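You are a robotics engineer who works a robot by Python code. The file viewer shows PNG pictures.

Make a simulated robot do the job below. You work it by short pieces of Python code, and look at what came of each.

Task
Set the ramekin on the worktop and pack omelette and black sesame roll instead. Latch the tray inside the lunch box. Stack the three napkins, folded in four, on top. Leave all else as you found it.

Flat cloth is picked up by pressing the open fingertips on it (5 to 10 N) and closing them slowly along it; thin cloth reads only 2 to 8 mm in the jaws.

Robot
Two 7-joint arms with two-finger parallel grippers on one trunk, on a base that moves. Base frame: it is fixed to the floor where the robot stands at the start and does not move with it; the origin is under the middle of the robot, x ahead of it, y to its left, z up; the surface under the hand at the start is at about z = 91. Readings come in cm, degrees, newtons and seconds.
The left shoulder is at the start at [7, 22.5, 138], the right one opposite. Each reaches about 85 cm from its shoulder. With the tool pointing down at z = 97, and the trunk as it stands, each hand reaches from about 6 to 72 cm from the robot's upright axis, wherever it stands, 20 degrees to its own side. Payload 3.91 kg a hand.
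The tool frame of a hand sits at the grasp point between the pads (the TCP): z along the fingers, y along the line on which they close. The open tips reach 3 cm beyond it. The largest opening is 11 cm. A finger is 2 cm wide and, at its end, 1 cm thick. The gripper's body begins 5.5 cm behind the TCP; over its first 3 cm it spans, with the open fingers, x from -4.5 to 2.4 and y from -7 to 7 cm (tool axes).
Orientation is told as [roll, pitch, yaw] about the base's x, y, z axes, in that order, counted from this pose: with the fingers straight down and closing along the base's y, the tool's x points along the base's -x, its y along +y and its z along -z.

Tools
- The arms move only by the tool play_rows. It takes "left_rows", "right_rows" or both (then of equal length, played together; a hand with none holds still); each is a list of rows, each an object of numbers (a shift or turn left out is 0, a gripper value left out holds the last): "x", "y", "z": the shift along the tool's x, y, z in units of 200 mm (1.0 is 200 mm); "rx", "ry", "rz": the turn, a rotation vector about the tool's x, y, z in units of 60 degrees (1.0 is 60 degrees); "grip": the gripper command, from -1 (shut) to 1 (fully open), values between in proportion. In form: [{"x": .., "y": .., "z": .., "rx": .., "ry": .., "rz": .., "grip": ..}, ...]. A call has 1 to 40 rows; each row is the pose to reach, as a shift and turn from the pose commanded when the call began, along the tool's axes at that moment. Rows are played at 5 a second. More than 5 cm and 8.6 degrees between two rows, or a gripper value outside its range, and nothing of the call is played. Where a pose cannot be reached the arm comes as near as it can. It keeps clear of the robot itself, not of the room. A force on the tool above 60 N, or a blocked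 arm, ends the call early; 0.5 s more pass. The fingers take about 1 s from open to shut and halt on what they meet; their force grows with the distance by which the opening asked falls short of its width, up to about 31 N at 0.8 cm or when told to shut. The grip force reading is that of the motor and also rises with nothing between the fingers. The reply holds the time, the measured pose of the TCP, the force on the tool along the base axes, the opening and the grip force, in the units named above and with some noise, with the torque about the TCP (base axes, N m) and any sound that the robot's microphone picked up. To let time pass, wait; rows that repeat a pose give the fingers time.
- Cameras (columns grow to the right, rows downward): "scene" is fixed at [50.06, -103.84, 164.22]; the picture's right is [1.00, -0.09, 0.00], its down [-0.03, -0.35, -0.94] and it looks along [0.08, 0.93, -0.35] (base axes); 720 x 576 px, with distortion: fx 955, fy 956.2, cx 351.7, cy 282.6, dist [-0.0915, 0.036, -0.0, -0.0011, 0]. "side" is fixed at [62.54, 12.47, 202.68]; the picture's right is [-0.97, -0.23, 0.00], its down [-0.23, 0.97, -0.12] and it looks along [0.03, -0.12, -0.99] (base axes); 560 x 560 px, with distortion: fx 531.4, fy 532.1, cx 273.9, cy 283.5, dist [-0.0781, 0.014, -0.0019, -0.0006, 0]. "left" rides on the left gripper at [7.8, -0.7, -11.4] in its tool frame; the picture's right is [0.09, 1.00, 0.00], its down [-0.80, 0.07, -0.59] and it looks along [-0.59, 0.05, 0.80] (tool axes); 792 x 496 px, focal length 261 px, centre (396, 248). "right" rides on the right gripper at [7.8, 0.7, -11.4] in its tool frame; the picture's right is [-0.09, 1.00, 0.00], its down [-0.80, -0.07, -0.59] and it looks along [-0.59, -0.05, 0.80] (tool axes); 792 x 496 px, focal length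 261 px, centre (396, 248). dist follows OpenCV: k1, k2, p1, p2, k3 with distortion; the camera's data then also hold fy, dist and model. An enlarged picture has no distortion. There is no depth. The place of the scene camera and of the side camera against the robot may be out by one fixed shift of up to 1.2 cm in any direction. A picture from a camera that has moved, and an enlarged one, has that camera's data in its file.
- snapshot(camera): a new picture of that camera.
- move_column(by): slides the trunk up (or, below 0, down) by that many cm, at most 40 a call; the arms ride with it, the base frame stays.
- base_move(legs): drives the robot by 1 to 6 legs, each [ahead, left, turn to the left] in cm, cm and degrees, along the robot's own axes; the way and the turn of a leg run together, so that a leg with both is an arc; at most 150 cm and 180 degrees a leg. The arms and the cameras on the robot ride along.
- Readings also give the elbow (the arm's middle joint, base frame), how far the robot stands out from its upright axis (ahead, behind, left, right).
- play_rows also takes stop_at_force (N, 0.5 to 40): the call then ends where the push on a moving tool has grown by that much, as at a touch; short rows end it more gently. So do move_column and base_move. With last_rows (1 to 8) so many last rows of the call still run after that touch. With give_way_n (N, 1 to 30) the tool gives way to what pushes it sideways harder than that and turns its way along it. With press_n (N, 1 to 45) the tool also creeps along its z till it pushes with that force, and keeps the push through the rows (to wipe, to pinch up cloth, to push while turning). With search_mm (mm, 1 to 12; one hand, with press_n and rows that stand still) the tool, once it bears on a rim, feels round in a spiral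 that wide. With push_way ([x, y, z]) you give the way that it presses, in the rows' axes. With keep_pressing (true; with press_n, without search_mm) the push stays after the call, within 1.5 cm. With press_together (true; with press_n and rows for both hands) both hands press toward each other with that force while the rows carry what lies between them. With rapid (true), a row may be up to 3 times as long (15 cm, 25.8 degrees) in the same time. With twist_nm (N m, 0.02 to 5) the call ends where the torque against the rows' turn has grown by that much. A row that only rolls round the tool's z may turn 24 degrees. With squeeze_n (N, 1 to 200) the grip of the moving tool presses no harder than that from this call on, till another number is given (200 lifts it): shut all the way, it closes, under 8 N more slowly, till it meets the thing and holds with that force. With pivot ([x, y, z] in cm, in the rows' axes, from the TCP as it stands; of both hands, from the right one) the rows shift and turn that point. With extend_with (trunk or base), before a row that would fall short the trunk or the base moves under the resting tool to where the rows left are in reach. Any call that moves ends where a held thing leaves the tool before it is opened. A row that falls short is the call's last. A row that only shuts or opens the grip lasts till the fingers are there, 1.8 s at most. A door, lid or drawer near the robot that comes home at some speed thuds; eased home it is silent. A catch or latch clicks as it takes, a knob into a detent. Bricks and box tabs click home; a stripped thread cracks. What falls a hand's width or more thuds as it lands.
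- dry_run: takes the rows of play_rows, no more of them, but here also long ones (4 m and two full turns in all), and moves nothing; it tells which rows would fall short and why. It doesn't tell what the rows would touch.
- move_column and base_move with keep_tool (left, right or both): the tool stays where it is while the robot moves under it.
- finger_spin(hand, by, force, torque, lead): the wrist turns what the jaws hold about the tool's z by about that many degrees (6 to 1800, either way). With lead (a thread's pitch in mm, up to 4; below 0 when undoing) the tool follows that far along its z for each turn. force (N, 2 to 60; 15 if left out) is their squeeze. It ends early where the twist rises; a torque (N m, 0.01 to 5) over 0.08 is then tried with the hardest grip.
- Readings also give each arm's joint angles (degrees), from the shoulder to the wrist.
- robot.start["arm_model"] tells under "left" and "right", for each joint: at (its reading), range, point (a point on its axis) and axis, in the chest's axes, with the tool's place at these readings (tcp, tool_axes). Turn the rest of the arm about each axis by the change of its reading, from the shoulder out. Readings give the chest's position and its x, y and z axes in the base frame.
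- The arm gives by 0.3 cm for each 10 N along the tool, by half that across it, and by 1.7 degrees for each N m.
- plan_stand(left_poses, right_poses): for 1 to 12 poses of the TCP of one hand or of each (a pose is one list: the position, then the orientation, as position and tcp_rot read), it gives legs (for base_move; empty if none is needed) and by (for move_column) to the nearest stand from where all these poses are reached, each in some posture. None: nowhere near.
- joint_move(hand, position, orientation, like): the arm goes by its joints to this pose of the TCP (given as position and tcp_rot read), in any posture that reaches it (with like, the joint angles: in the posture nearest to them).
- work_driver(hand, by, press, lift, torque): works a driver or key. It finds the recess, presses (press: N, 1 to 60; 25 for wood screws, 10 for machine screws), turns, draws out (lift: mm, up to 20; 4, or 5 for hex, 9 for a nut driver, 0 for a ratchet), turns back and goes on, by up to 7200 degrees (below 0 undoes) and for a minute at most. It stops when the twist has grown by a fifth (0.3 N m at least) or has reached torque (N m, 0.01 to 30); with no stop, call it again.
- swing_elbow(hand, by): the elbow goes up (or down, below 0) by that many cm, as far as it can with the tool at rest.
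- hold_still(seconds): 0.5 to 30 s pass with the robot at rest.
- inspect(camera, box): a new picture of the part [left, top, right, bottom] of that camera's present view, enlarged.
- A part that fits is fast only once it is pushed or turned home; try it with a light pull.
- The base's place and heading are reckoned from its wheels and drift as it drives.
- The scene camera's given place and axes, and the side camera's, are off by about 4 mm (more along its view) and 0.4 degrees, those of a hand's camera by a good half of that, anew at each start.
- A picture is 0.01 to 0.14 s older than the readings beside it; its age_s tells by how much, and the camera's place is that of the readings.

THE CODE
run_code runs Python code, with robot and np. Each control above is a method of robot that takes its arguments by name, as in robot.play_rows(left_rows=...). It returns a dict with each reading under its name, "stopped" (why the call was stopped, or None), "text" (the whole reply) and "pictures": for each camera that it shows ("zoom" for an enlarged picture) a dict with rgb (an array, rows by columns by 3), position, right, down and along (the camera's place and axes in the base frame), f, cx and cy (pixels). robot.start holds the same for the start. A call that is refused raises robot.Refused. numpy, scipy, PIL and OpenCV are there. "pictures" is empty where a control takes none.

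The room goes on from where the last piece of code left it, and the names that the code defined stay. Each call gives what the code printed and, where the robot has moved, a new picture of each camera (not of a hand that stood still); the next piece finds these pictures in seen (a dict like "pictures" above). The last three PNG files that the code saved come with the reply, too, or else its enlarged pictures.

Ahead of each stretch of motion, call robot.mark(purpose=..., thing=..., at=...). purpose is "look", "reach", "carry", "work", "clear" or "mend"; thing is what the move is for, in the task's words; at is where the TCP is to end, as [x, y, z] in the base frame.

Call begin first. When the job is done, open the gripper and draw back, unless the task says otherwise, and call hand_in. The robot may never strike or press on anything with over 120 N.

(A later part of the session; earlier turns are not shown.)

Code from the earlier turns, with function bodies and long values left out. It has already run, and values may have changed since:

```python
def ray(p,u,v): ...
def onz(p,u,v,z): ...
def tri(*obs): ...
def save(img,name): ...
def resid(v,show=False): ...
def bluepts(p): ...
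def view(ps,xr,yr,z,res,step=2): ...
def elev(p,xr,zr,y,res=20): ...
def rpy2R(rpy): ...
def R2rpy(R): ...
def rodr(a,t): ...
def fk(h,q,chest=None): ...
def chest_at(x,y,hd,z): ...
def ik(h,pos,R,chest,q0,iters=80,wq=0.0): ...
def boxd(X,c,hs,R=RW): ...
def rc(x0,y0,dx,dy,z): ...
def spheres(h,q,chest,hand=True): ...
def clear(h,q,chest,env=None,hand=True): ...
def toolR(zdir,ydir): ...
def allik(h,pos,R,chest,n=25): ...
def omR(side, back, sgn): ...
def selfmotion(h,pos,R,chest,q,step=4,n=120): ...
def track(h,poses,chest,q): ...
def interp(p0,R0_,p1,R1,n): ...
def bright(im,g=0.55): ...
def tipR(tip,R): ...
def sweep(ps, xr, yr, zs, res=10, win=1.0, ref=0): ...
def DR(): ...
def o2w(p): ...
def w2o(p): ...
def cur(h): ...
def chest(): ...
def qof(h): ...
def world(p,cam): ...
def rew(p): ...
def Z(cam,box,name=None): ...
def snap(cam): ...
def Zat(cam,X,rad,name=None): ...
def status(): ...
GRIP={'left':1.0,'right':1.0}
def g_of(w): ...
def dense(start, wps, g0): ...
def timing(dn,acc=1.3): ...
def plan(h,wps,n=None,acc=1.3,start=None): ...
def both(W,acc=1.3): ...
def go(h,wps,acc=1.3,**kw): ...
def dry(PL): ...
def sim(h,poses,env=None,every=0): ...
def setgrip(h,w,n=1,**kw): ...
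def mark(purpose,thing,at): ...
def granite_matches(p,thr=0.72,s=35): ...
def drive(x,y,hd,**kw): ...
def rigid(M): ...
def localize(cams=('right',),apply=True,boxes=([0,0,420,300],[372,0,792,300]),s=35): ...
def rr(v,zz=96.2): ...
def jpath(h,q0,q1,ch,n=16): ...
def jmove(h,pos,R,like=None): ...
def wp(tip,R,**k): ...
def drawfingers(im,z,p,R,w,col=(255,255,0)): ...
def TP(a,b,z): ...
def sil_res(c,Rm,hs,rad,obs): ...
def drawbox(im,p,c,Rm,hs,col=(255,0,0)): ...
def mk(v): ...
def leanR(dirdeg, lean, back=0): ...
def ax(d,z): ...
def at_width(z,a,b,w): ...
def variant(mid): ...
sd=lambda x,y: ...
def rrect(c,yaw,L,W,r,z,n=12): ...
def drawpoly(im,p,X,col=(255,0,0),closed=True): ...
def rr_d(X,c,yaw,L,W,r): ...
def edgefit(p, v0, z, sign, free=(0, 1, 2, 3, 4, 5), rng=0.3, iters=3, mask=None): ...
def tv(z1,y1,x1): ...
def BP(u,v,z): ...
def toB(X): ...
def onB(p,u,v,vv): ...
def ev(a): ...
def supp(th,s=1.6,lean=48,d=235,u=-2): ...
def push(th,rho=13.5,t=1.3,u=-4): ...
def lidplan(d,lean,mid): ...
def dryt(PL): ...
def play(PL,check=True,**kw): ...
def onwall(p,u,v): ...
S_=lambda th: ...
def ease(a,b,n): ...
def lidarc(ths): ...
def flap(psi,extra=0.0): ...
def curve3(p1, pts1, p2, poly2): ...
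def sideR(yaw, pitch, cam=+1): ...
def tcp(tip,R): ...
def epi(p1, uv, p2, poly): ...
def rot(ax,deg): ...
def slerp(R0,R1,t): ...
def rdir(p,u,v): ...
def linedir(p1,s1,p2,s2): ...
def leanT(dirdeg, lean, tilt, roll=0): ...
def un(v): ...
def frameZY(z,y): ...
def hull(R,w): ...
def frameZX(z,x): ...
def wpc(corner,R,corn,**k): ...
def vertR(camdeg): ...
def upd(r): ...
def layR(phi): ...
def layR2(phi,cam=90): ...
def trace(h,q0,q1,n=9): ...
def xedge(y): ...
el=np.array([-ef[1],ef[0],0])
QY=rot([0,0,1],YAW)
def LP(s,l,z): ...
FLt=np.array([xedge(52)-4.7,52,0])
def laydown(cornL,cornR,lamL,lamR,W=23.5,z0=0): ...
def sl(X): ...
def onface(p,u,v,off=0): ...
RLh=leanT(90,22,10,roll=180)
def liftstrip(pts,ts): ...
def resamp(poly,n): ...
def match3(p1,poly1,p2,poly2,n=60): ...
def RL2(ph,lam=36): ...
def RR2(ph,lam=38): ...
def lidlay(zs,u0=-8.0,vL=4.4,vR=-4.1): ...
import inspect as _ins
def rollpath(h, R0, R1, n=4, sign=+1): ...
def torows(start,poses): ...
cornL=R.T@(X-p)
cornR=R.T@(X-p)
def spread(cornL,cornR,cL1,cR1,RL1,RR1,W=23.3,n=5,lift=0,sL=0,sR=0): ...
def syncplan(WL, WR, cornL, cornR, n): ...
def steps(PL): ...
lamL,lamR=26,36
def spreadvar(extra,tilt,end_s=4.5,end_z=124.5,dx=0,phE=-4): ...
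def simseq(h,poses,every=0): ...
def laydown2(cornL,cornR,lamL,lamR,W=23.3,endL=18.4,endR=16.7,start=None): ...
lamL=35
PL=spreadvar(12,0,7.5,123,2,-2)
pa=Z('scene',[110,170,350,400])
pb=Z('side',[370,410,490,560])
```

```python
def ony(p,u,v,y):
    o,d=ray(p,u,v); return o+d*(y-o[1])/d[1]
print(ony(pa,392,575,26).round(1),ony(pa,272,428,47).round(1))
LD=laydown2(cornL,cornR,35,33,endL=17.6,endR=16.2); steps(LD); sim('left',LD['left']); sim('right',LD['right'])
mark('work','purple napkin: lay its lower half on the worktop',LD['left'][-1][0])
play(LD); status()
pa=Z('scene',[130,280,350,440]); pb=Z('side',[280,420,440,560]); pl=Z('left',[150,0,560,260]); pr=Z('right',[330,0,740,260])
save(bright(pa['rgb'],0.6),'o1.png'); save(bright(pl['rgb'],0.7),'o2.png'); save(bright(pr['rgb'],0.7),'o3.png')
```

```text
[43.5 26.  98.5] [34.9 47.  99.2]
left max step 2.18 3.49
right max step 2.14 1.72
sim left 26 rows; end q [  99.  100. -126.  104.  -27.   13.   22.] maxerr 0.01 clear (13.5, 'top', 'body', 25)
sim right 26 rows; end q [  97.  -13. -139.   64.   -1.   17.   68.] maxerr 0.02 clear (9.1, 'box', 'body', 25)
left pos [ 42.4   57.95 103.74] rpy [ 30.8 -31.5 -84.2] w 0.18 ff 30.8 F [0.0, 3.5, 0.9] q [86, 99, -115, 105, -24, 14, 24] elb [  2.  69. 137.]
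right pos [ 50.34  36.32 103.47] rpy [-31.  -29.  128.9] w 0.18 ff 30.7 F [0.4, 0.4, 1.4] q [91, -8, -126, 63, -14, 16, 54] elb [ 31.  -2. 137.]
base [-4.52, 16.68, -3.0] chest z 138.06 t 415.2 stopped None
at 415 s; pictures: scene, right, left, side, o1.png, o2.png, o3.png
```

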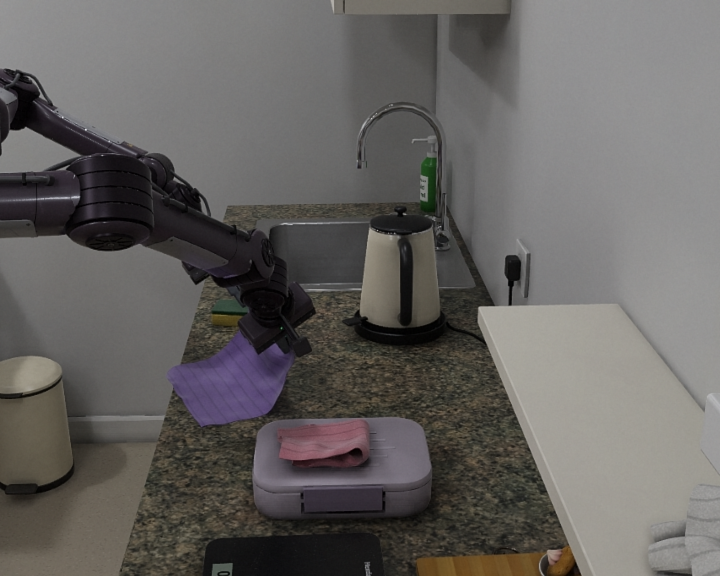

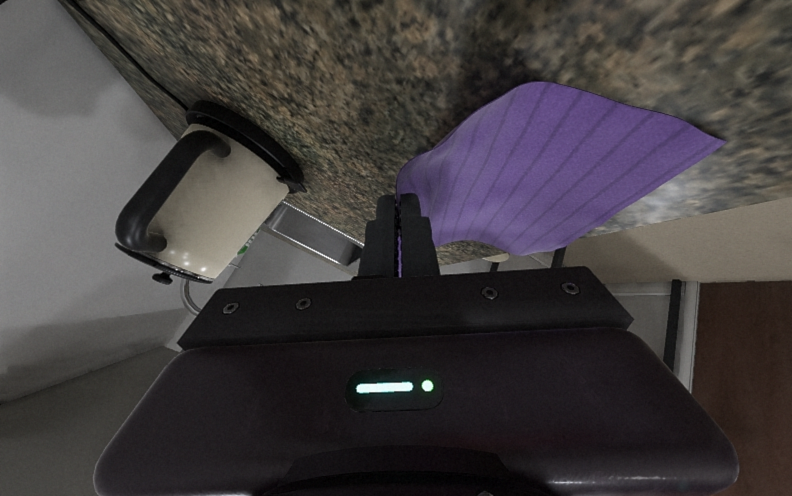

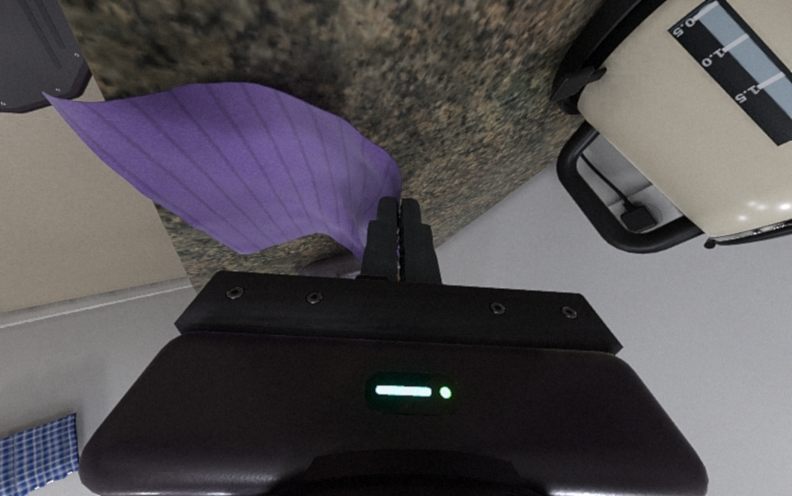

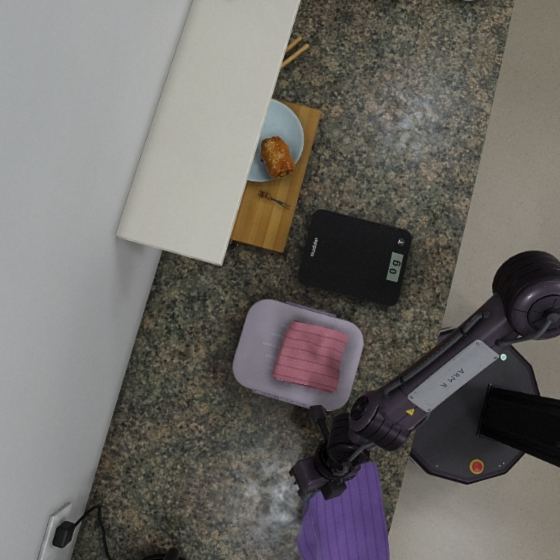

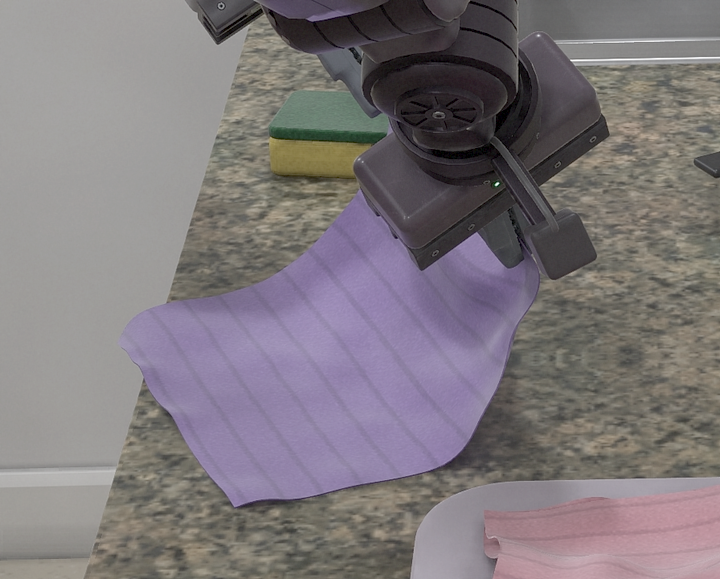

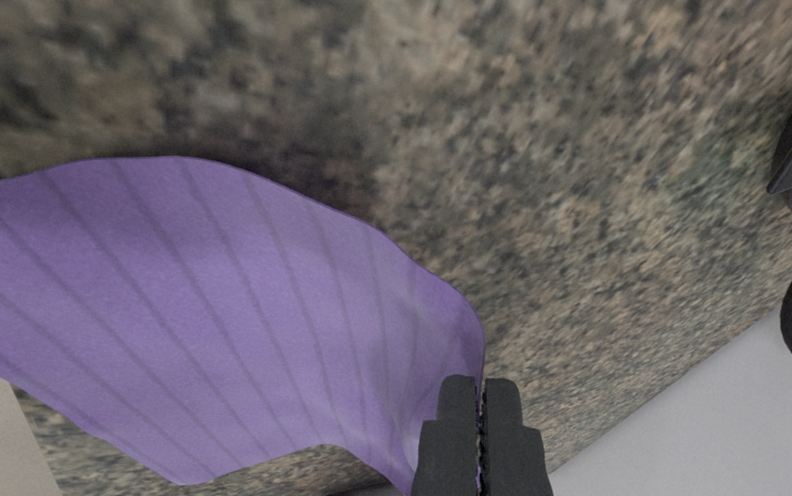

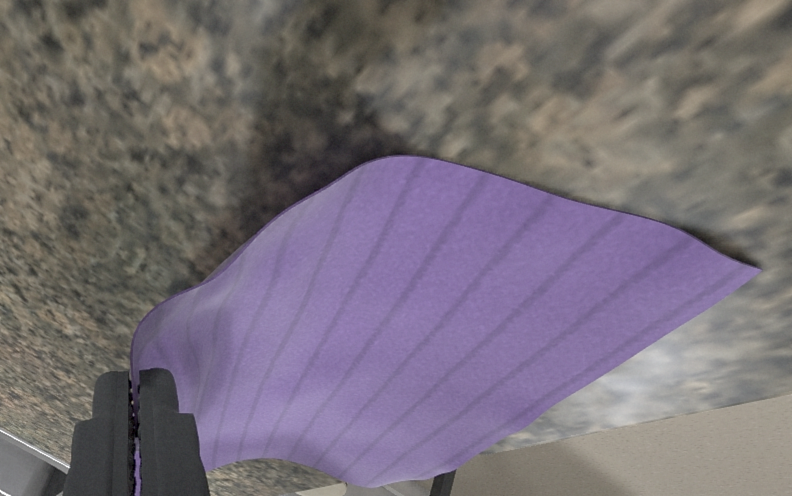

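```python
plf=snap('left'); plz=Z('left',[20,60,160,150]); save(bright(plz['rgb'],0.7),'o1.png')
FR=onz(pr,762,269,91.15); print('FR',FR.round(2),sl(FR), onz(pa,234,506,91.15).round(2), tri((pr,762,269),(pa,234,506)))
print(tri((plf,43,92),(pa,120,347)), [ (z,onz(plf,43,92,z).round(2)) for z in (90,90.5,91)], xedge(52))
for h,c in (('left',cornL),('right',cornR)):
    p,R=cur(h); print(h,sl(p+R@c))
```

```text
FR [36.86 30.82 91.15] [  1.49 -23.65  91.15] [36.51 31.31 91.15] (array([36.66, 30.92, 91.19]), array([0.19, 0.19]))
(array([28.69, 53.19, 89.33]), array([0.05, 0.05])) [(90, array([28.86, 53.75, 90.  ])), (90.5, array([29.03, 54.17, 90.5 ])), (91, array([29.19, 54.6 , 91.  ]))] [16.24 30.07 28.92]
left [ 17.54  -0.5  103.01]
right [ 16.31 -23.6  102.95]
at 415 s; pictures: o1.png
```

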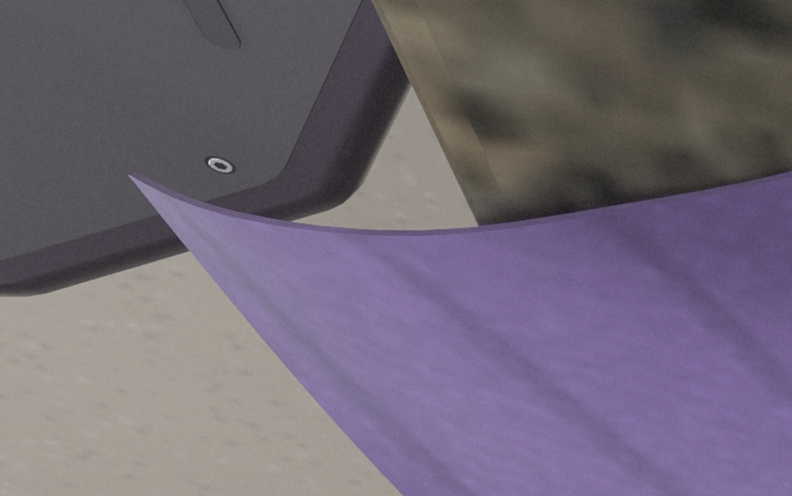

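```python
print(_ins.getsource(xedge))
import types,builtins
for nme,f in list(globals().items()):
    if isinstance(f,types.FunctionType) and f.__code__.co_filename.startswith('code'):
        names=set()
        def rec(c):
            names.update(c.co_names)
            for k in c.co_consts:
                if isinstance(k,types.CodeType): rec(k)
        rec(f.__code__)
        g=[x for x in names if x in globals() and not callable(globals()[x]) and not isinstance(globals()[x],types.ModuleType) and x!='robot']
        if g: print(nme,g)
FL,e_=tri((plz,130,175),(pa,120,347)); print(FL,e_,sl(FL))
print([onz(plz,u,v,91).round(2) for u,v in [(372,0),(478,222)]],[onz(pa,u,v,91).round(2) for u,v in [(84,578),(140,375),(168,298),(250,20)]])
```

```text
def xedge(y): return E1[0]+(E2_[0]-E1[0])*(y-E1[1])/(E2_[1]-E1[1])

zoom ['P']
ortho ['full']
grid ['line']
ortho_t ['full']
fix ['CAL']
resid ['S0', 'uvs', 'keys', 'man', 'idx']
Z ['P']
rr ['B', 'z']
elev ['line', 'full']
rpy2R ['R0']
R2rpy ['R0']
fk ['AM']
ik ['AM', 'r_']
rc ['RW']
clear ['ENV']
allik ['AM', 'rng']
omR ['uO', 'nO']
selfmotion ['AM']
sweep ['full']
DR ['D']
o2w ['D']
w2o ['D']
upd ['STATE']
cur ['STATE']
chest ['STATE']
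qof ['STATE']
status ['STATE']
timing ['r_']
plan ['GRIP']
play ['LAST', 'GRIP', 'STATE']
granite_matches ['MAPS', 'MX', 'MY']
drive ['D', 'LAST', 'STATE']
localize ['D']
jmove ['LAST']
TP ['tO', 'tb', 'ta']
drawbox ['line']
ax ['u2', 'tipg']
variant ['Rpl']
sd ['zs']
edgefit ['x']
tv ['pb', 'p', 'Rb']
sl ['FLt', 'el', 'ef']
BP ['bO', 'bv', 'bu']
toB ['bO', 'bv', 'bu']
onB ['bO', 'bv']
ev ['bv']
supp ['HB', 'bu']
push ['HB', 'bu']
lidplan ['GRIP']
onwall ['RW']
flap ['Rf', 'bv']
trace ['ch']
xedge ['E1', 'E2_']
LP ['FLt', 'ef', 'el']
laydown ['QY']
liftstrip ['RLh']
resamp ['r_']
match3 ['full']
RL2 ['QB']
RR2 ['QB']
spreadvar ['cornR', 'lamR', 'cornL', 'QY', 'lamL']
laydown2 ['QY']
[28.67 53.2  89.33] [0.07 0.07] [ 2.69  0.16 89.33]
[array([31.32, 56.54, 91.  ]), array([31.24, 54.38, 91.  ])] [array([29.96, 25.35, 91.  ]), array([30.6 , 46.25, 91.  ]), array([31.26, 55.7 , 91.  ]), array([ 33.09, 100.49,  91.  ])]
at 415 s; pictures: none, as the robot has not moved
```

```python
def xedge(y): return 31.15+0.043*(y-54)
def foldover(cornL,cornR,sL,lL,sR,lR,zL=93.45,zR=94.2,lamLf=28,lamRf=25):
    pL,RL=cur('left'); pR,RR=cur('right'); a=sl(pL+RL@cornL); b=sl(pR+RR@cornR)
    RLf=QY@leanT(90,lamLf,55); RRf=QY@leanT(270,lamRf,44)
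    arc=[(11.2,102.0,.25),(6.4,100.2,.55),(2.6,97.0,.82)]
    WL=[wpc(LP(sL+ds,a[1]+(lL-a[1])*t,z),slerp(RL,RLf,t),cornL,w=0,v=1.6,r=3) for ds,z,t in arc]+[wpc(LP(sL,lL,zL),RLf,cornL,w=0,v=1.2)]
    WR=[wpc(LP(sR+ds,b[1]+(lR-b[1])*t,z+0.2*t),slerp(RR,RRf,t),cornR,w=0,v=1.6,r=3) for ds,z,t in arc]+[wpc(LP(sR,lR,zR),RRf,cornR,w=0,v=1.2)]
    for W_,nm in ((WL,'L'),(WR,'R')):
        e_=W_[-1]; tip_=e_['p']+3*e_['R'][:,2]; print(nm,'tip',sl(tip_),{k:(tip_+v).round(1).tolist() for k,v in hull(e_['R'],1.4).items()})
    return both({'left':WL,'right':WR},acc=0.5)
PL=foldover(cornL,cornR,1.7,0.0,1.2,-23.35); steps(PL); sim('left',PL['left']); sim('right',PL['right']); print(dryt(PL))
```

```text
L tip [ 3.24 -1.84 92.37] {'tip': [29.1, 52.2, 90.7], 'fing': [26.3, 52.5, 91.8], 'body': [19.1, 53.6, 90.3], 'cam': [16.9, 63.2, 94.7]}
R tip [  2.66 -22.25  92.68] {'tip': [36.9, 31.4, 91.2], 'fing': [35.3, 29.4, 92.8], 'body': [30.7, 23.5, 92.6], 'cam': [36.5, 15.6, 97.0]}
left max step 1.58 2.69
right max step 1.47 1.67
sim left 15 rows; end q [  52.   80. -147.  112.   67.  -13.   -7.] maxerr 0.02 clear (9.8, 'top', 'body', 12)
sim right 15 rows; end q [  85.   -0. -139.   96.    7.  -32.   40.] maxerr 0.01 clear (2.3, 'top', 'body', 14)
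every row is in reach
at 415 s; pictures: scene, side
```

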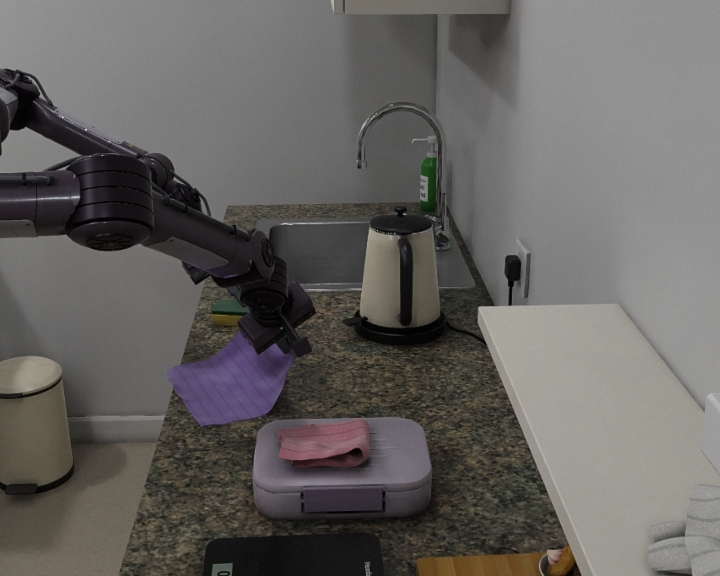

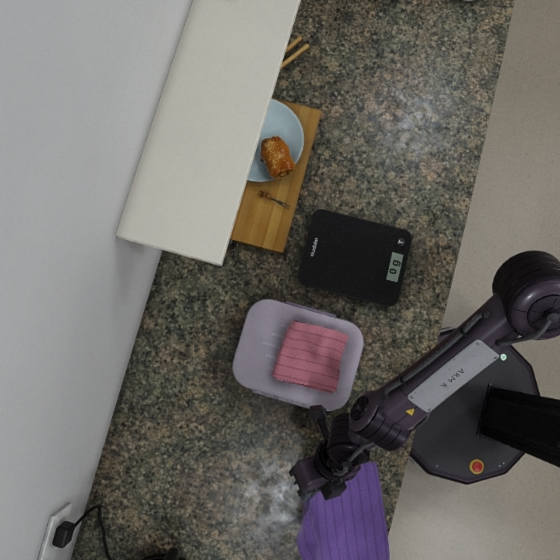

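```python
PL=foldover(cornL,cornR,1.7,0.0,1.2,-23.35,zL=93.7,zR=94.4)
mark('work','purple napkin: first fold',PL['left'][-1][0])
play(PL); status()
pa=Z('scene',[130,330,310,450]); pl=Z('left',[250,100,560,290]); pr=Z('right',[250,100,560,290])
save(bright(pa['rgb'],0.6),'o1.png'); save(bright(pl['rgb'],0.7),'o2.png'); save(bright(pr['rgb'],0.7),'o3.png')
```

```text
L tip [ 3.24 -1.84 92.62] {'tip': [29.1, 52.2, 90.9], 'fing': [26.3, 52.5, 92.0], 'body': [19.1, 53.6, 90.5], 'cam': [16.9, 63.2, 94.9]}
R tip [  2.66 -22.25  92.88] {'tip': [36.9, 31.4, 91.4], 'fing': [35.3, 29.4, 93.0], 'body': [30.7, 23.5, 92.8], 'cam': [36.5, 15.6, 97.2]}
left pos [27.39 51.94 94.09] rpy [ 58.3 -15.4 -90.2] w 0.18 ff 31.1 F [2.6, -0.4, 1.4] q [38, 82, -131, 112, 64, -11, -8] elb [  7.  68. 133.]
right pos [36.2  30.57 94.8 ] rpy [-47.1 -17.8 131.4] w 0.18 ff 31.0 F [0.2, 1.4, -0.1] q [74, 10, -127, 96, 2, -31, 24] elb [ 30. -11. 129.]
base [-4.52, 16.67, -3.0] chest z 138.09 t 418.8 stopped None
at 419 s; pictures: scene, right, left, side, o1.png, o2.png, o3.png
```

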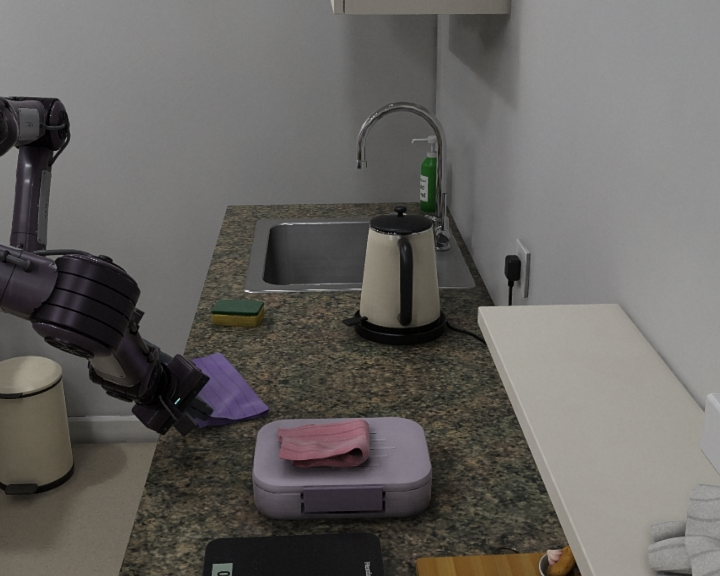

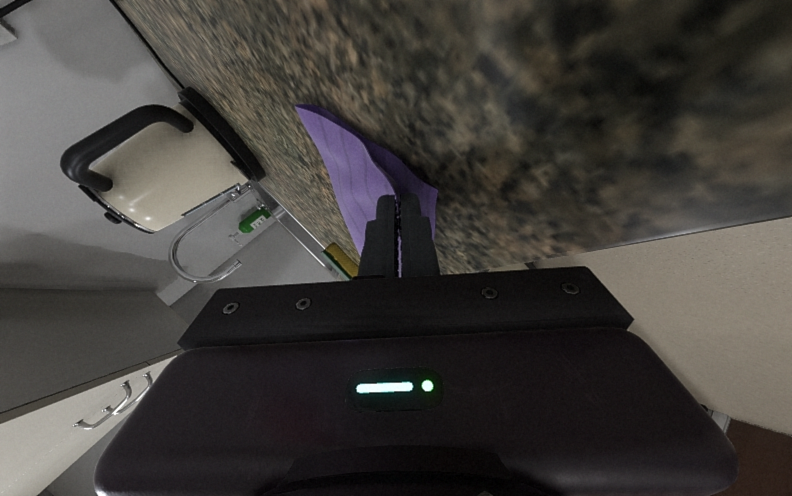

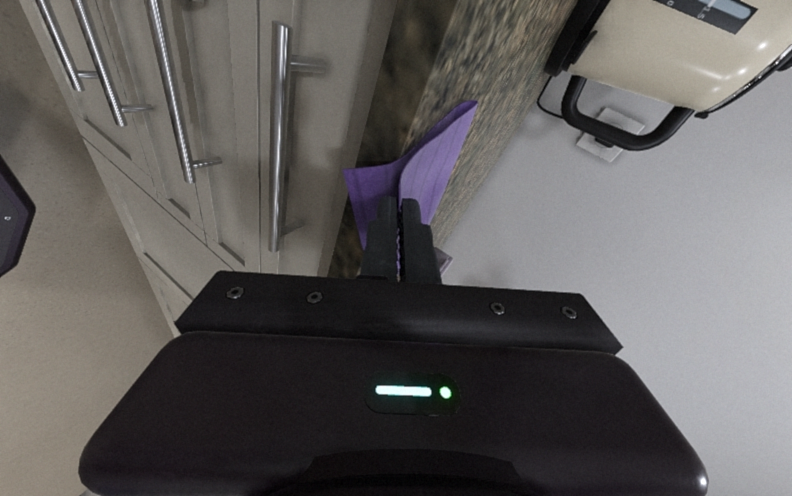

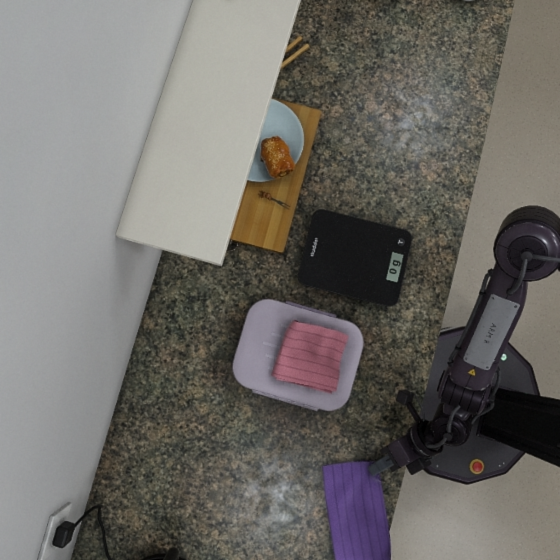

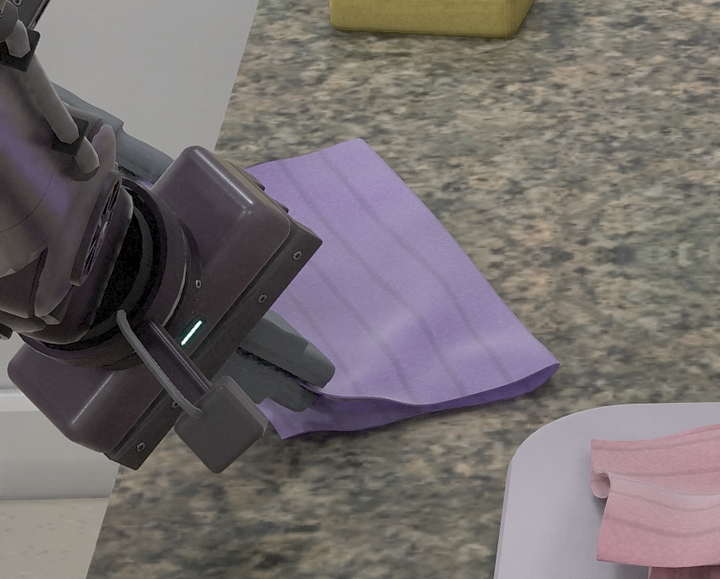

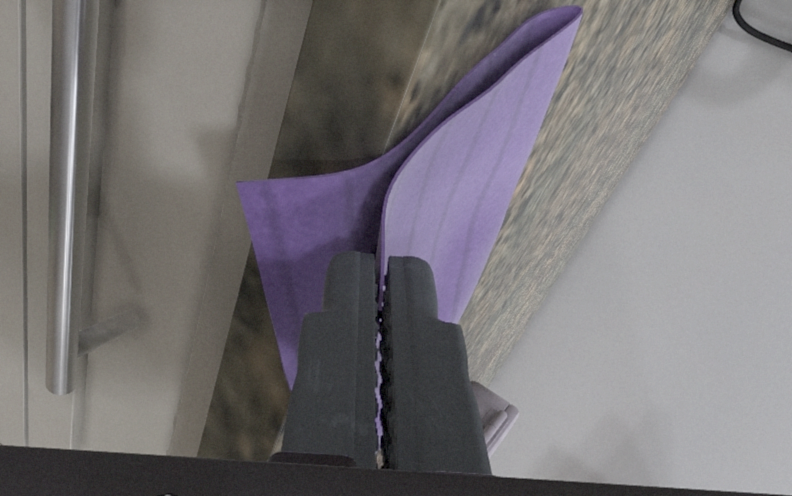

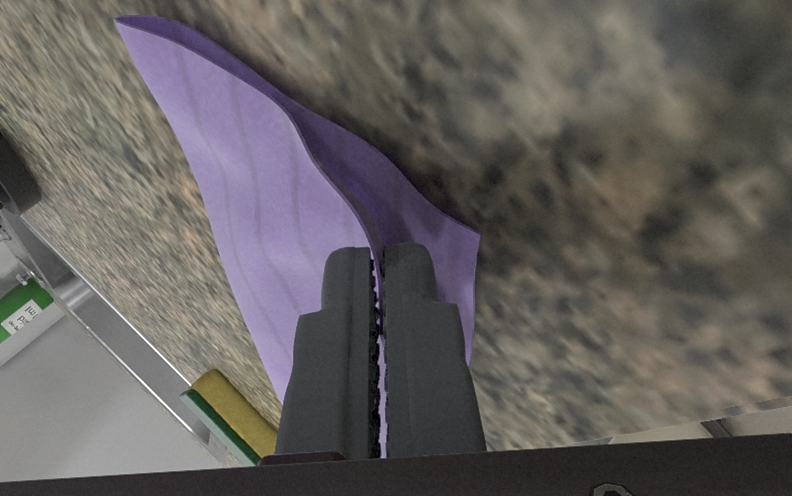

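```python
X,e_=tri((pr,481,235),(pa,282,439)); print('FR',X,e_,sl(X))
def onl(p,u,v,l):
    o,d=ray(p,u,v); return o+d*(l-(o-FLt)@el)/(d@el)
for uv in [(237,182),(300,180),(360,167),(400,145),(470,75),(540,12),(582,12),(490,90),(420,150),(386,205)]: print(uv,sl(onl(pl,*uv,0.2)),onl(pl,*uv,0.2).round(1))
print('fold R',sl(tri((pr,116,20),(pa,559,366))[0]),'fold L',sl(tri((pl,582,12),(pa,360,139))[0]))
for h,c in (('left',cornL),('right',cornR)):
    p,R=cur(h); print(h,sl(p+R@c))
```

```text
FR [36.51 29.06 92.09] [0.11 0.11] [  0.48 -25.12  92.09]
(237, 182) [ 2.3   0.2  89.12] [28.3 53.1 89.1]
(300, 180) [ 3.26  0.2  90.13] [29.2 53.5 90.1]
(360, 167) [ 4.45  0.2  90.91] [30.3 53.9 90.9]
(400, 145) [ 5.6  0.2 91.2] [31.3 54.4 91.2]
(470, 75) [ 8.71  0.2  91.14] [34.2 55.6 91.1]
(540, 12) [12.1   0.2  91.22] [37.3 56.9 91.2]
(582, 12) [12.92  0.2  92.09] [38.1 57.2 92.1]
(490, 90) [ 8.6   0.2  91.81] [34.1 55.5 91.8]
(420, 150) [ 5.79  0.2  91.65] [31.5 54.4 91.6]
(386, 205) [ 3.95  0.2  92.02] [29.8 53.7 92. ]
fold R [ 12.38 -24.99  92.21] fold L [13.09  0.1  92.07]
left [ 1.65 -0.06 93.65]
right [  1.21 -23.45  94.36]
at 419 s; pictures: none, as the robot has not moved
```

```python
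def release_and_prescoop(tipL=(26.3,54.2,90.8)):
    pL,RL=cur('left'); pR,RR=cur('right'); Rs=sideR(-25,8,+1); RRw2=frameZX([0.05,0.98,-0.17],[0,0,-1])
    op=lambda p,R:[(p,R,g_of(1.4))]*3
    GRIP['left']=GRIP['right']=g_of(1.4)
    WL=[dict(p=pL-RL[:,2]*4.2,R=RL,w=1.6,v=1.6,r=1.5),wp(np.array(tipL)+[-1.6,0.9,2.0],slerp(RL,Rs,0.7),w=4.5,v=1.6,r=1.5),wp(tipL,Rs,w=5.2,v=1.2)]
    WR=[dict(p=pR-RR[:,2]*4.2,R=RR,w=1.6,v=1.6,r=1.5),wp([37,20,108],slerp(RR,RRw2,0.4),w=3,v=3.5,r=6),wp([46,2,119],RRw2,w=5.2,v=3.5)]
    a=plan('left',WL,acc=0.8); b=plan('right',WR,acc=0.9); n=max(len(a),len(b))
    a=a+[a[-1]]*(n-len(a)); b=b+[b[-1]]*(n-len(b))
    GRIP['left']=GRIP['right']=-1
    return {'left':op(pL,RL)+a,'right':op(pR,RR)+b}
PL=release_and_prescoop(); steps(PL); sim('left',PL['left']); sim('right',PL['right']); print(dryt(PL))
print('FR',sl(onz(pr,481,235,91.2)),sl(onz(pa,282,439,91.2)))
```

```text
left max step 1.55 7.34
right max step 3.49 6.03
sim left 19 rows; end q [-11.  65. -85.  74.  84.  23. -13.] maxerr 0.01 clear (10.0, 'top', 'body', 0)
sim right 19 rows; end q [  91.   65. -116.   94.    3.   59.   71.] maxerr 0.02 clear (2.4, 'top', 'body', 0)
every row is in reach
FR [  0.94 -24.01  91.2 ] [  1.08 -23.41  91.2 ]
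at 419 s; pictures: scene, side
```

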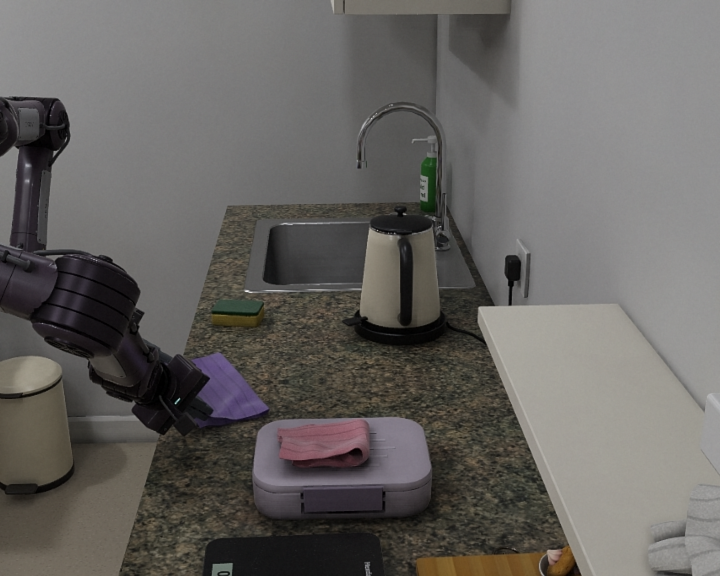

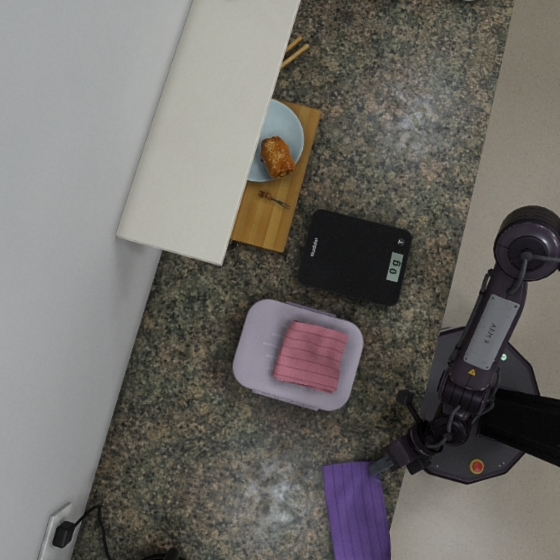

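```python
def scoop(Cl,Rs,start=None,depth=2.8,under=0.7,dy=0.0,up=2.3,bk=1.7):
    # Cl: tip of the lowest hanging corner
    up_=-Rs[:,1] if Rs[2,1]<0 else Rs[:,1]
    t1=np.array(Cl)+Rs[:,2]*depth+up_*(2.6-under)+Rs[:,0]*dy
    t2=t1+[-bk,0,up]; t3=t2+[-0.6,0,0]
    a=plan('left',[wp(t1,Rs,w=5.2,v=1.0,r=0.5),wp(t2,Rs,w=5.2,v=0.9)],acc=0.6,start=start)
    b=[(tcp(t2+(t3-t2)*t,Rs),Rs,g_of(w_)) for t,w_ in ((.3,3.6),(.6,2),(1,0),(1,0),(1,0))]
    return a,b,(t1,t2,t3)
def liftstrip2(start=None,turn=-35,end=(46,21,127.3)):
    R0=(start or cur('left'))[1]; Re=rot([0,0,1],turn)@RLh
    pts=[[35.5,50.5,99.5],[46,42,110],[51,33,123.5]]; ts=[0.1,0.26,0.6]
    WL=[wp(p_,slerp(R0,RLh,t_),w=0,v=2.3,a=7,r=4) for p_,t_ in zip(pts,ts)]+[wp([49.5,25,127],RLh,w=0,v=2,a=7,r=3),wp(end,Re,w=0,v=2,a=7)]
    return plan('left',WL,acc=0.6,start=start)
Rs=sideR(-25,8,+1)
a,b,ts=scoop([28.5,53.1,88.8],Rs,start=PL['left'][-1][:2]); print(np.round(ts,1))
c=liftstrip2(start=b[-1][:2])
sim('left',PL['left']+a+b+c,every=5); print(dryt({'left':PL['left']+a+b+c}))
```

```text
[[31.3 51.8 90.3]
 [29.6 51.8 92.6]
 [29.  51.8 92.6]]
0 [27.4 51.9 94.1] [  38.   83. -131.  112.   64.  -12.   -8.] 0.0 (10.0, 'top', 'body')
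5 [24.1 52.6 95.9] [  36.   86. -133.  116.   69.   -7.  -12.] 0.0 (13.7, 'top', 'body')
10 [23.3 55.6 91.7] [-10.  68. -88.  77.  84.  21. -13.] 0.0 (12.7, 'top', 'body')
15 [23.6 55.5 91.2] [-11.  65. -85.  74.  84.  23. -13.] 0.0 (12.2, 'top', 'body')
20 [25.  54.8 91.1] [ -9.  65. -85.  75.  82.  23. -14.] 0.0 (10.8, 'top', 'body')
25 [28.1 53.1 91.3] [ -5.  66. -85.  79.  76.  22. -17.] 0.0 (7.7, 'top', 'body')
30 [26.5 53.1 93. ] [ -6.  69. -86.  84.  78.  21. -19.] 0.0 (9.4, 'top', 'body')
35 [27.6 52.9 94.4] [ -5.  73. -86.  87.  76.  22. -22.] 0.0 (8.4, 'top', 'body')
40 [ 35.   50.6 101.9] [  8.  87. -83. 102.  56.  25. -36.] 0.0 (4.6, 'top', 'body')
45 [ 42.2  45.4 109. ] [ 19.  92. -71. 112.  30.  23. -49.] 0.0 (12.0, 'top', 'body')
50 [ 46.8  39.9 117.6] [ 33.  90. -53. 115. -10.  25. -67.] 0.0 (23.2, 'top', 'body')
55 [ 49.8  34.3 125.5] [ 61.  68. -46. 105. -63.  21. -93.] 0.0 (34.0, 'box', 'box')
60 [ 49.3  29.  128.3] [  87.   50.  -62.   97.  -84.   14. -113.] 0.0 (35.9, 'wall', 'body')
65 [ 47.7  24.3 129.9] [ 107.   39.  -84.   92.  -84.   24. -136.] 0.0 (32.6, 'shelf', 'body')
sim left 70 rows; end q [ 111.   34.  -90.   88.  -84.   33. -154.] maxerr 0.01 clear (4.1, 'top', 'body', 39)
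every row is in reach
at 419 s; pictures: scene, side
```

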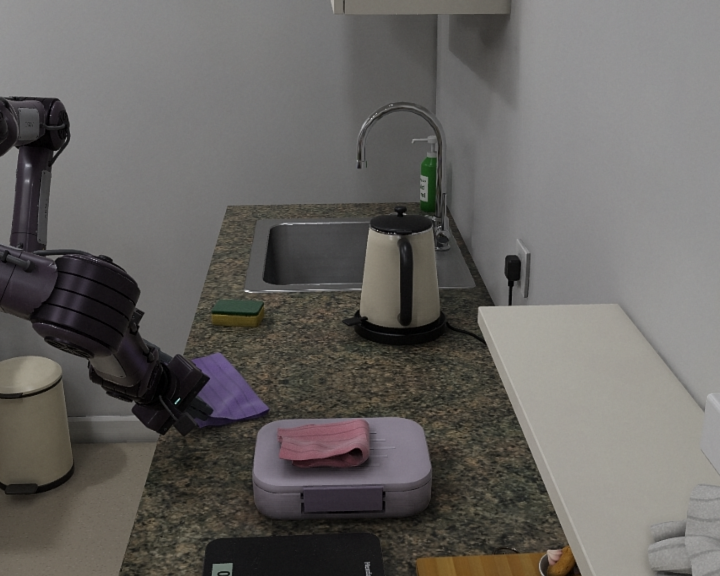

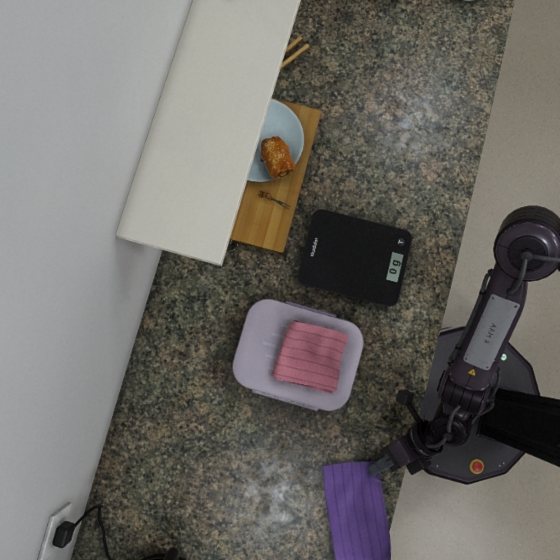

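```python
mark('reach','purple napkin: the overhanging corner pair',tcp([29,51.8,92.6],Rs))
play(PL); status()
pa=Z('scene',[135,335,285,440]); pl=Z('left',[300,90,520,290]); pb=Z('side',[310,445,420,560])
save(bright(pa['rgb'],0.6),'o1.png'); save(bright(pl['rgb'],0.7),'o2.png'); save(bright(pb['rgb'],0.7),'o3.png')
```

```text
left pos [23.72 55.57 91.2 ] rpy [  81.9    0.1 -115.4] w 5.08 ff 0.0 F [0.0, -0.6, -0.9] q [-11, 65, -85, 73, 84, 24, -12] elb [  2.  65. 124.]
right pos [ 45.65  -0.88 119.6 ] rpy [ -0.5 -80.1  87.2] w 5.18 ff 0.0 F [0.9, 2.6, 1.4] q [91, 66, -115, 96, 2, 58, 70] elb [ 14. -33. 138.]
base [-4.52, 16.68, -3.0] chest z 138.13 t 424.0 stopped None
at 424 s; pictures: scene, right, left, side, o1.png, o2.png, o3.png
```

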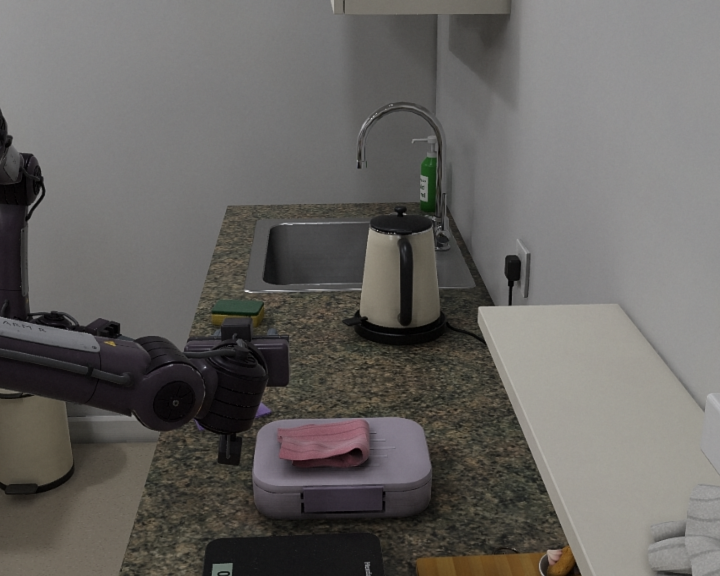

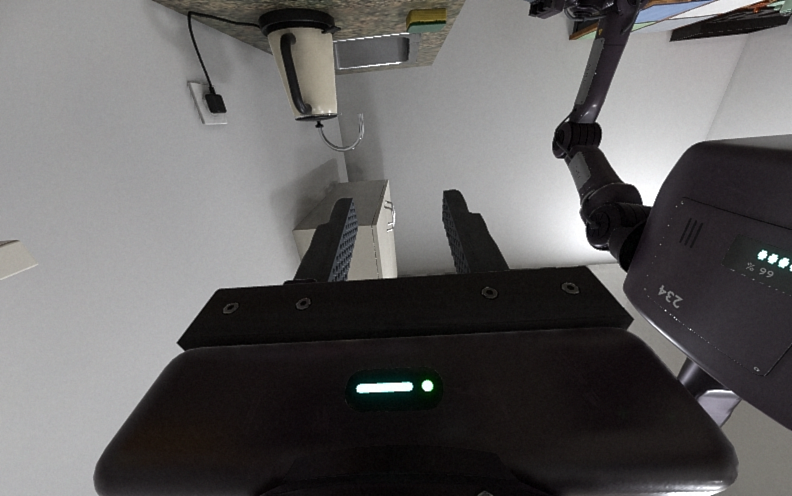

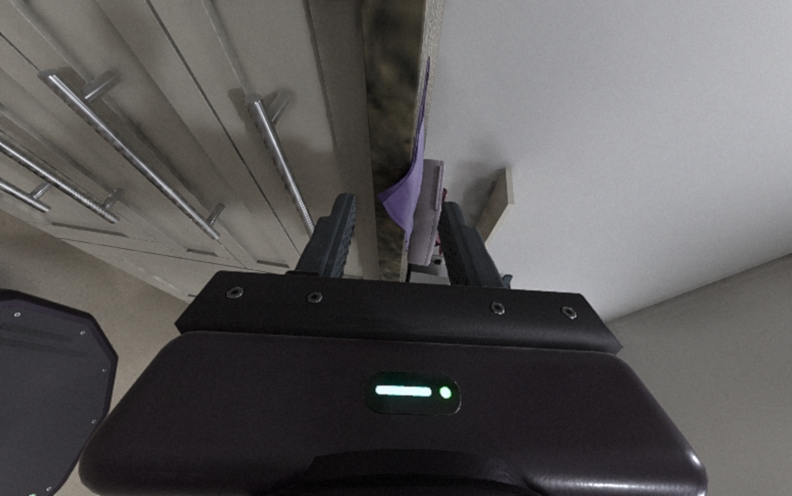

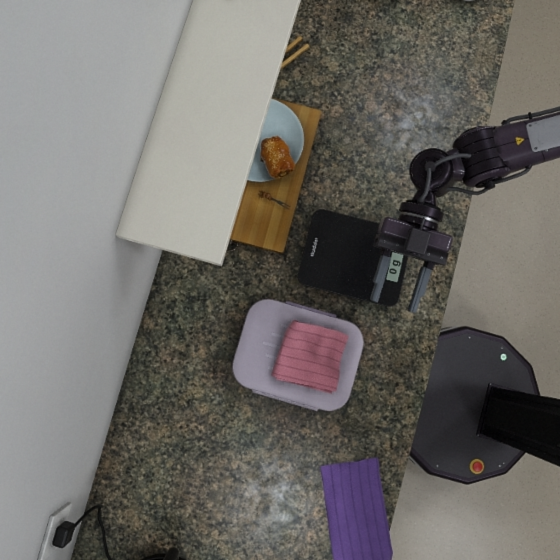

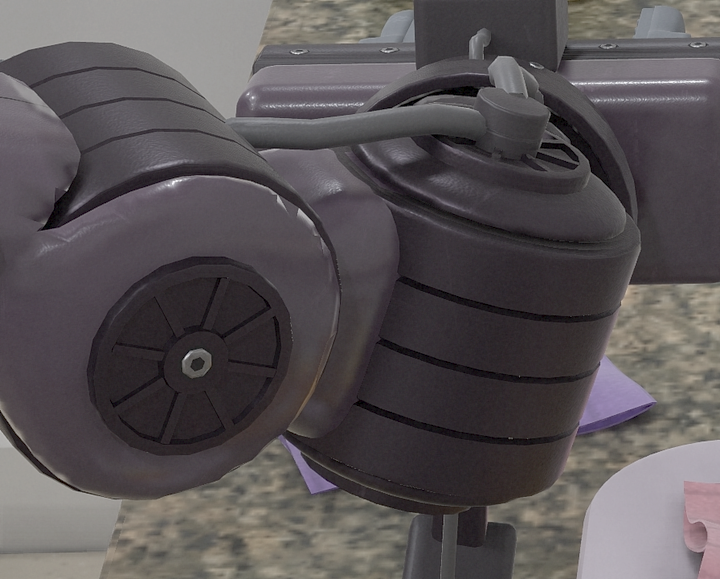

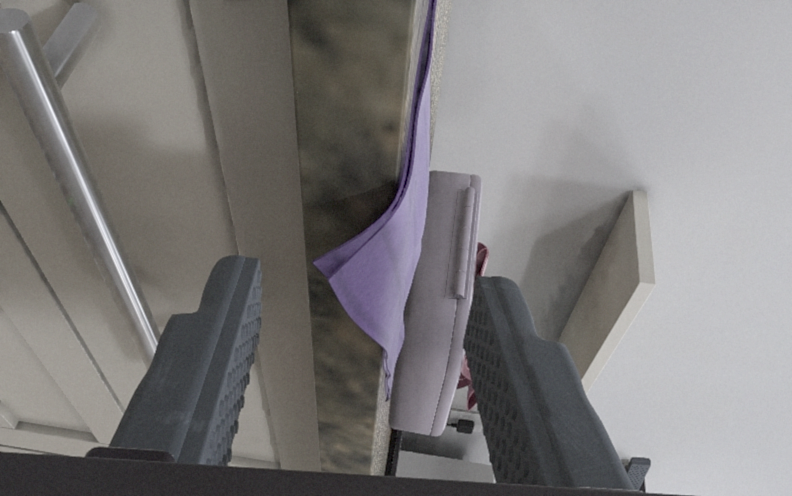

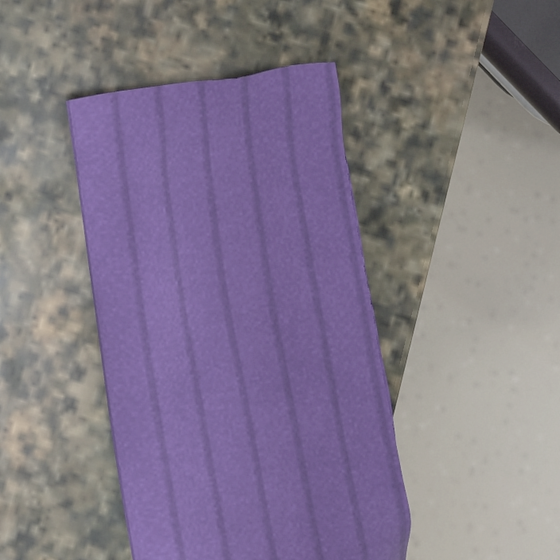

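```python
for uv in [(313,263),(328,279),(360,232),(395,200),(408,160)]:
    print(uv,[ (l,onl(pl,*uv,l).round(1).tolist()) for l in (0.2,-0.2)])
Cl=onl(pl,313,263,0.2)
a,b,ts=scoop(Cl,Rs,depth=2.7); print(np.round(ts,1))
for t in ts: print('lower finger tip corners',[(t+Rs@np.array([sx,sy,0])).round(1).tolist() for sx in(-1,1) for sy in ((2.6,) if Rs[2,1]<0 else (-2.6,))], xedge(t[1]).round(1))
im=bright(pl['rgb'],0.7).copy(); drawfingers(im,pl,tcp(ts[0],Rs),Rs,5.1); drawfingers(im,pl,tcp(ts[2],Rs),Rs,0.2,(0,255,0)); save(im,'o1.png')
```

```text
(313, 263) [(0.2, [28.4, 53.1, 88.9]), (-0.2, [28.7, 52.8, 88.9])]
(328, 279) [(0.2, [28.0, 53.0, 89.4]), (-0.2, [28.3, 52.6, 89.4])]
(360, 232) [(0.2, [29.4, 53.6, 90.1]), (-0.2, [29.7, 53.2, 90.1])]
(395, 200) [(0.2, [30.4, 54.0, 91.0]), (-0.2, [30.7, 53.7, 90.9])]
(408, 160) [(0.2, [31.5, 54.4, 91.2]), (-0.2, [31.8, 54.2, 91.1])]
[[31.1 51.9 90.4]
 [29.4 51.9 92.7]
 [28.8 51.9 92.7]]
lower finger tip corners [[30.3, 51.1, 87.9], [31.2, 52.9, 87.9]] 31.1
lower finger tip corners [[28.6, 51.1, 90.2], [29.5, 52.9, 90.2]] 31.1
lower finger tip corners [[28.0, 51.1, 90.2], [28.9, 52.9, 90.2]] 31.1
at 424 s; pictures: o1.png
```

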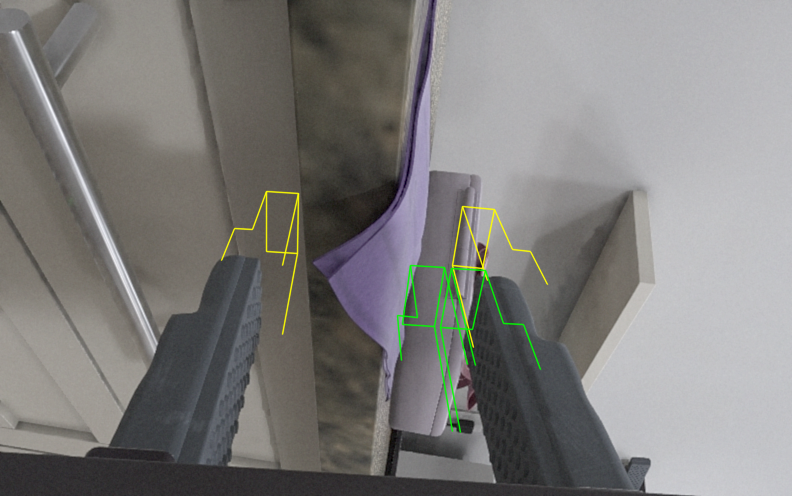

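```python
def scoop(Cl,Rs,start=None,depth=2.45,under=0.6,dy=0.0,up=1.8,bk=1.1,bk2=0.25):
    up_=-Rs[:,1] if Rs[2,1]<0 else Rs[:,1]
    t1=np.array(Cl)+Rs[:,2]*depth+up_*(2.6-under)+Rs[:,0]*dy
    t2=t1+[-bk,0,up]; t3=t2+[-bk2,0,0]
    a=plan('left',[wp(t1,Rs,w=5.2,v=1.0,r=0.4),wp(t2,Rs,w=5.2,v=0.8)],acc=0.6,start=start)
    b=[(tcp(t2+(t3-t2)*t,Rs),Rs,g_of(w_)) for t,w_ in ((.3,3.6),(.6,2),(1,0),(1,0),(1,0))]
    return a,b,(t1,t2,t3)
a,b,ts=scoop(Cl+[0.1,-0.1,0],Rs); print(np.round(ts,1))
play({'left':a+b}); status()
pl=Z('left',[320,130,480,290]); save(bright(pl['rgb'],0.7),'o1.png')
```

```text
[[31.  51.9 90.6]
 [29.9 51.9 92.4]
 [29.6 51.9 92.4]]
left pos [26.84 53.11 92.74] rpy [  82.2    0.1 -114.8] w 0.22 ff 31.0 F [0.3, 2.1, 3.2] q [-16, 68, -73, 84, 74, 25, -20] elb [  2.  66. 126.]
right pos [ 45.64  -0.89 119.61] rpy [ -0.5 -80.1  87.2] w 5.18 ff 0.0 F [0.6, 2.2, 2.8] q [91, 66, -115, 96, 2, 58, 70] elb [ 14. -33. 138.]
base [-4.52, 16.68, -3.0] chest z 138.06 t 427.8 stopped None
at 428 s; pictures: scene, left, side, o1.png
```

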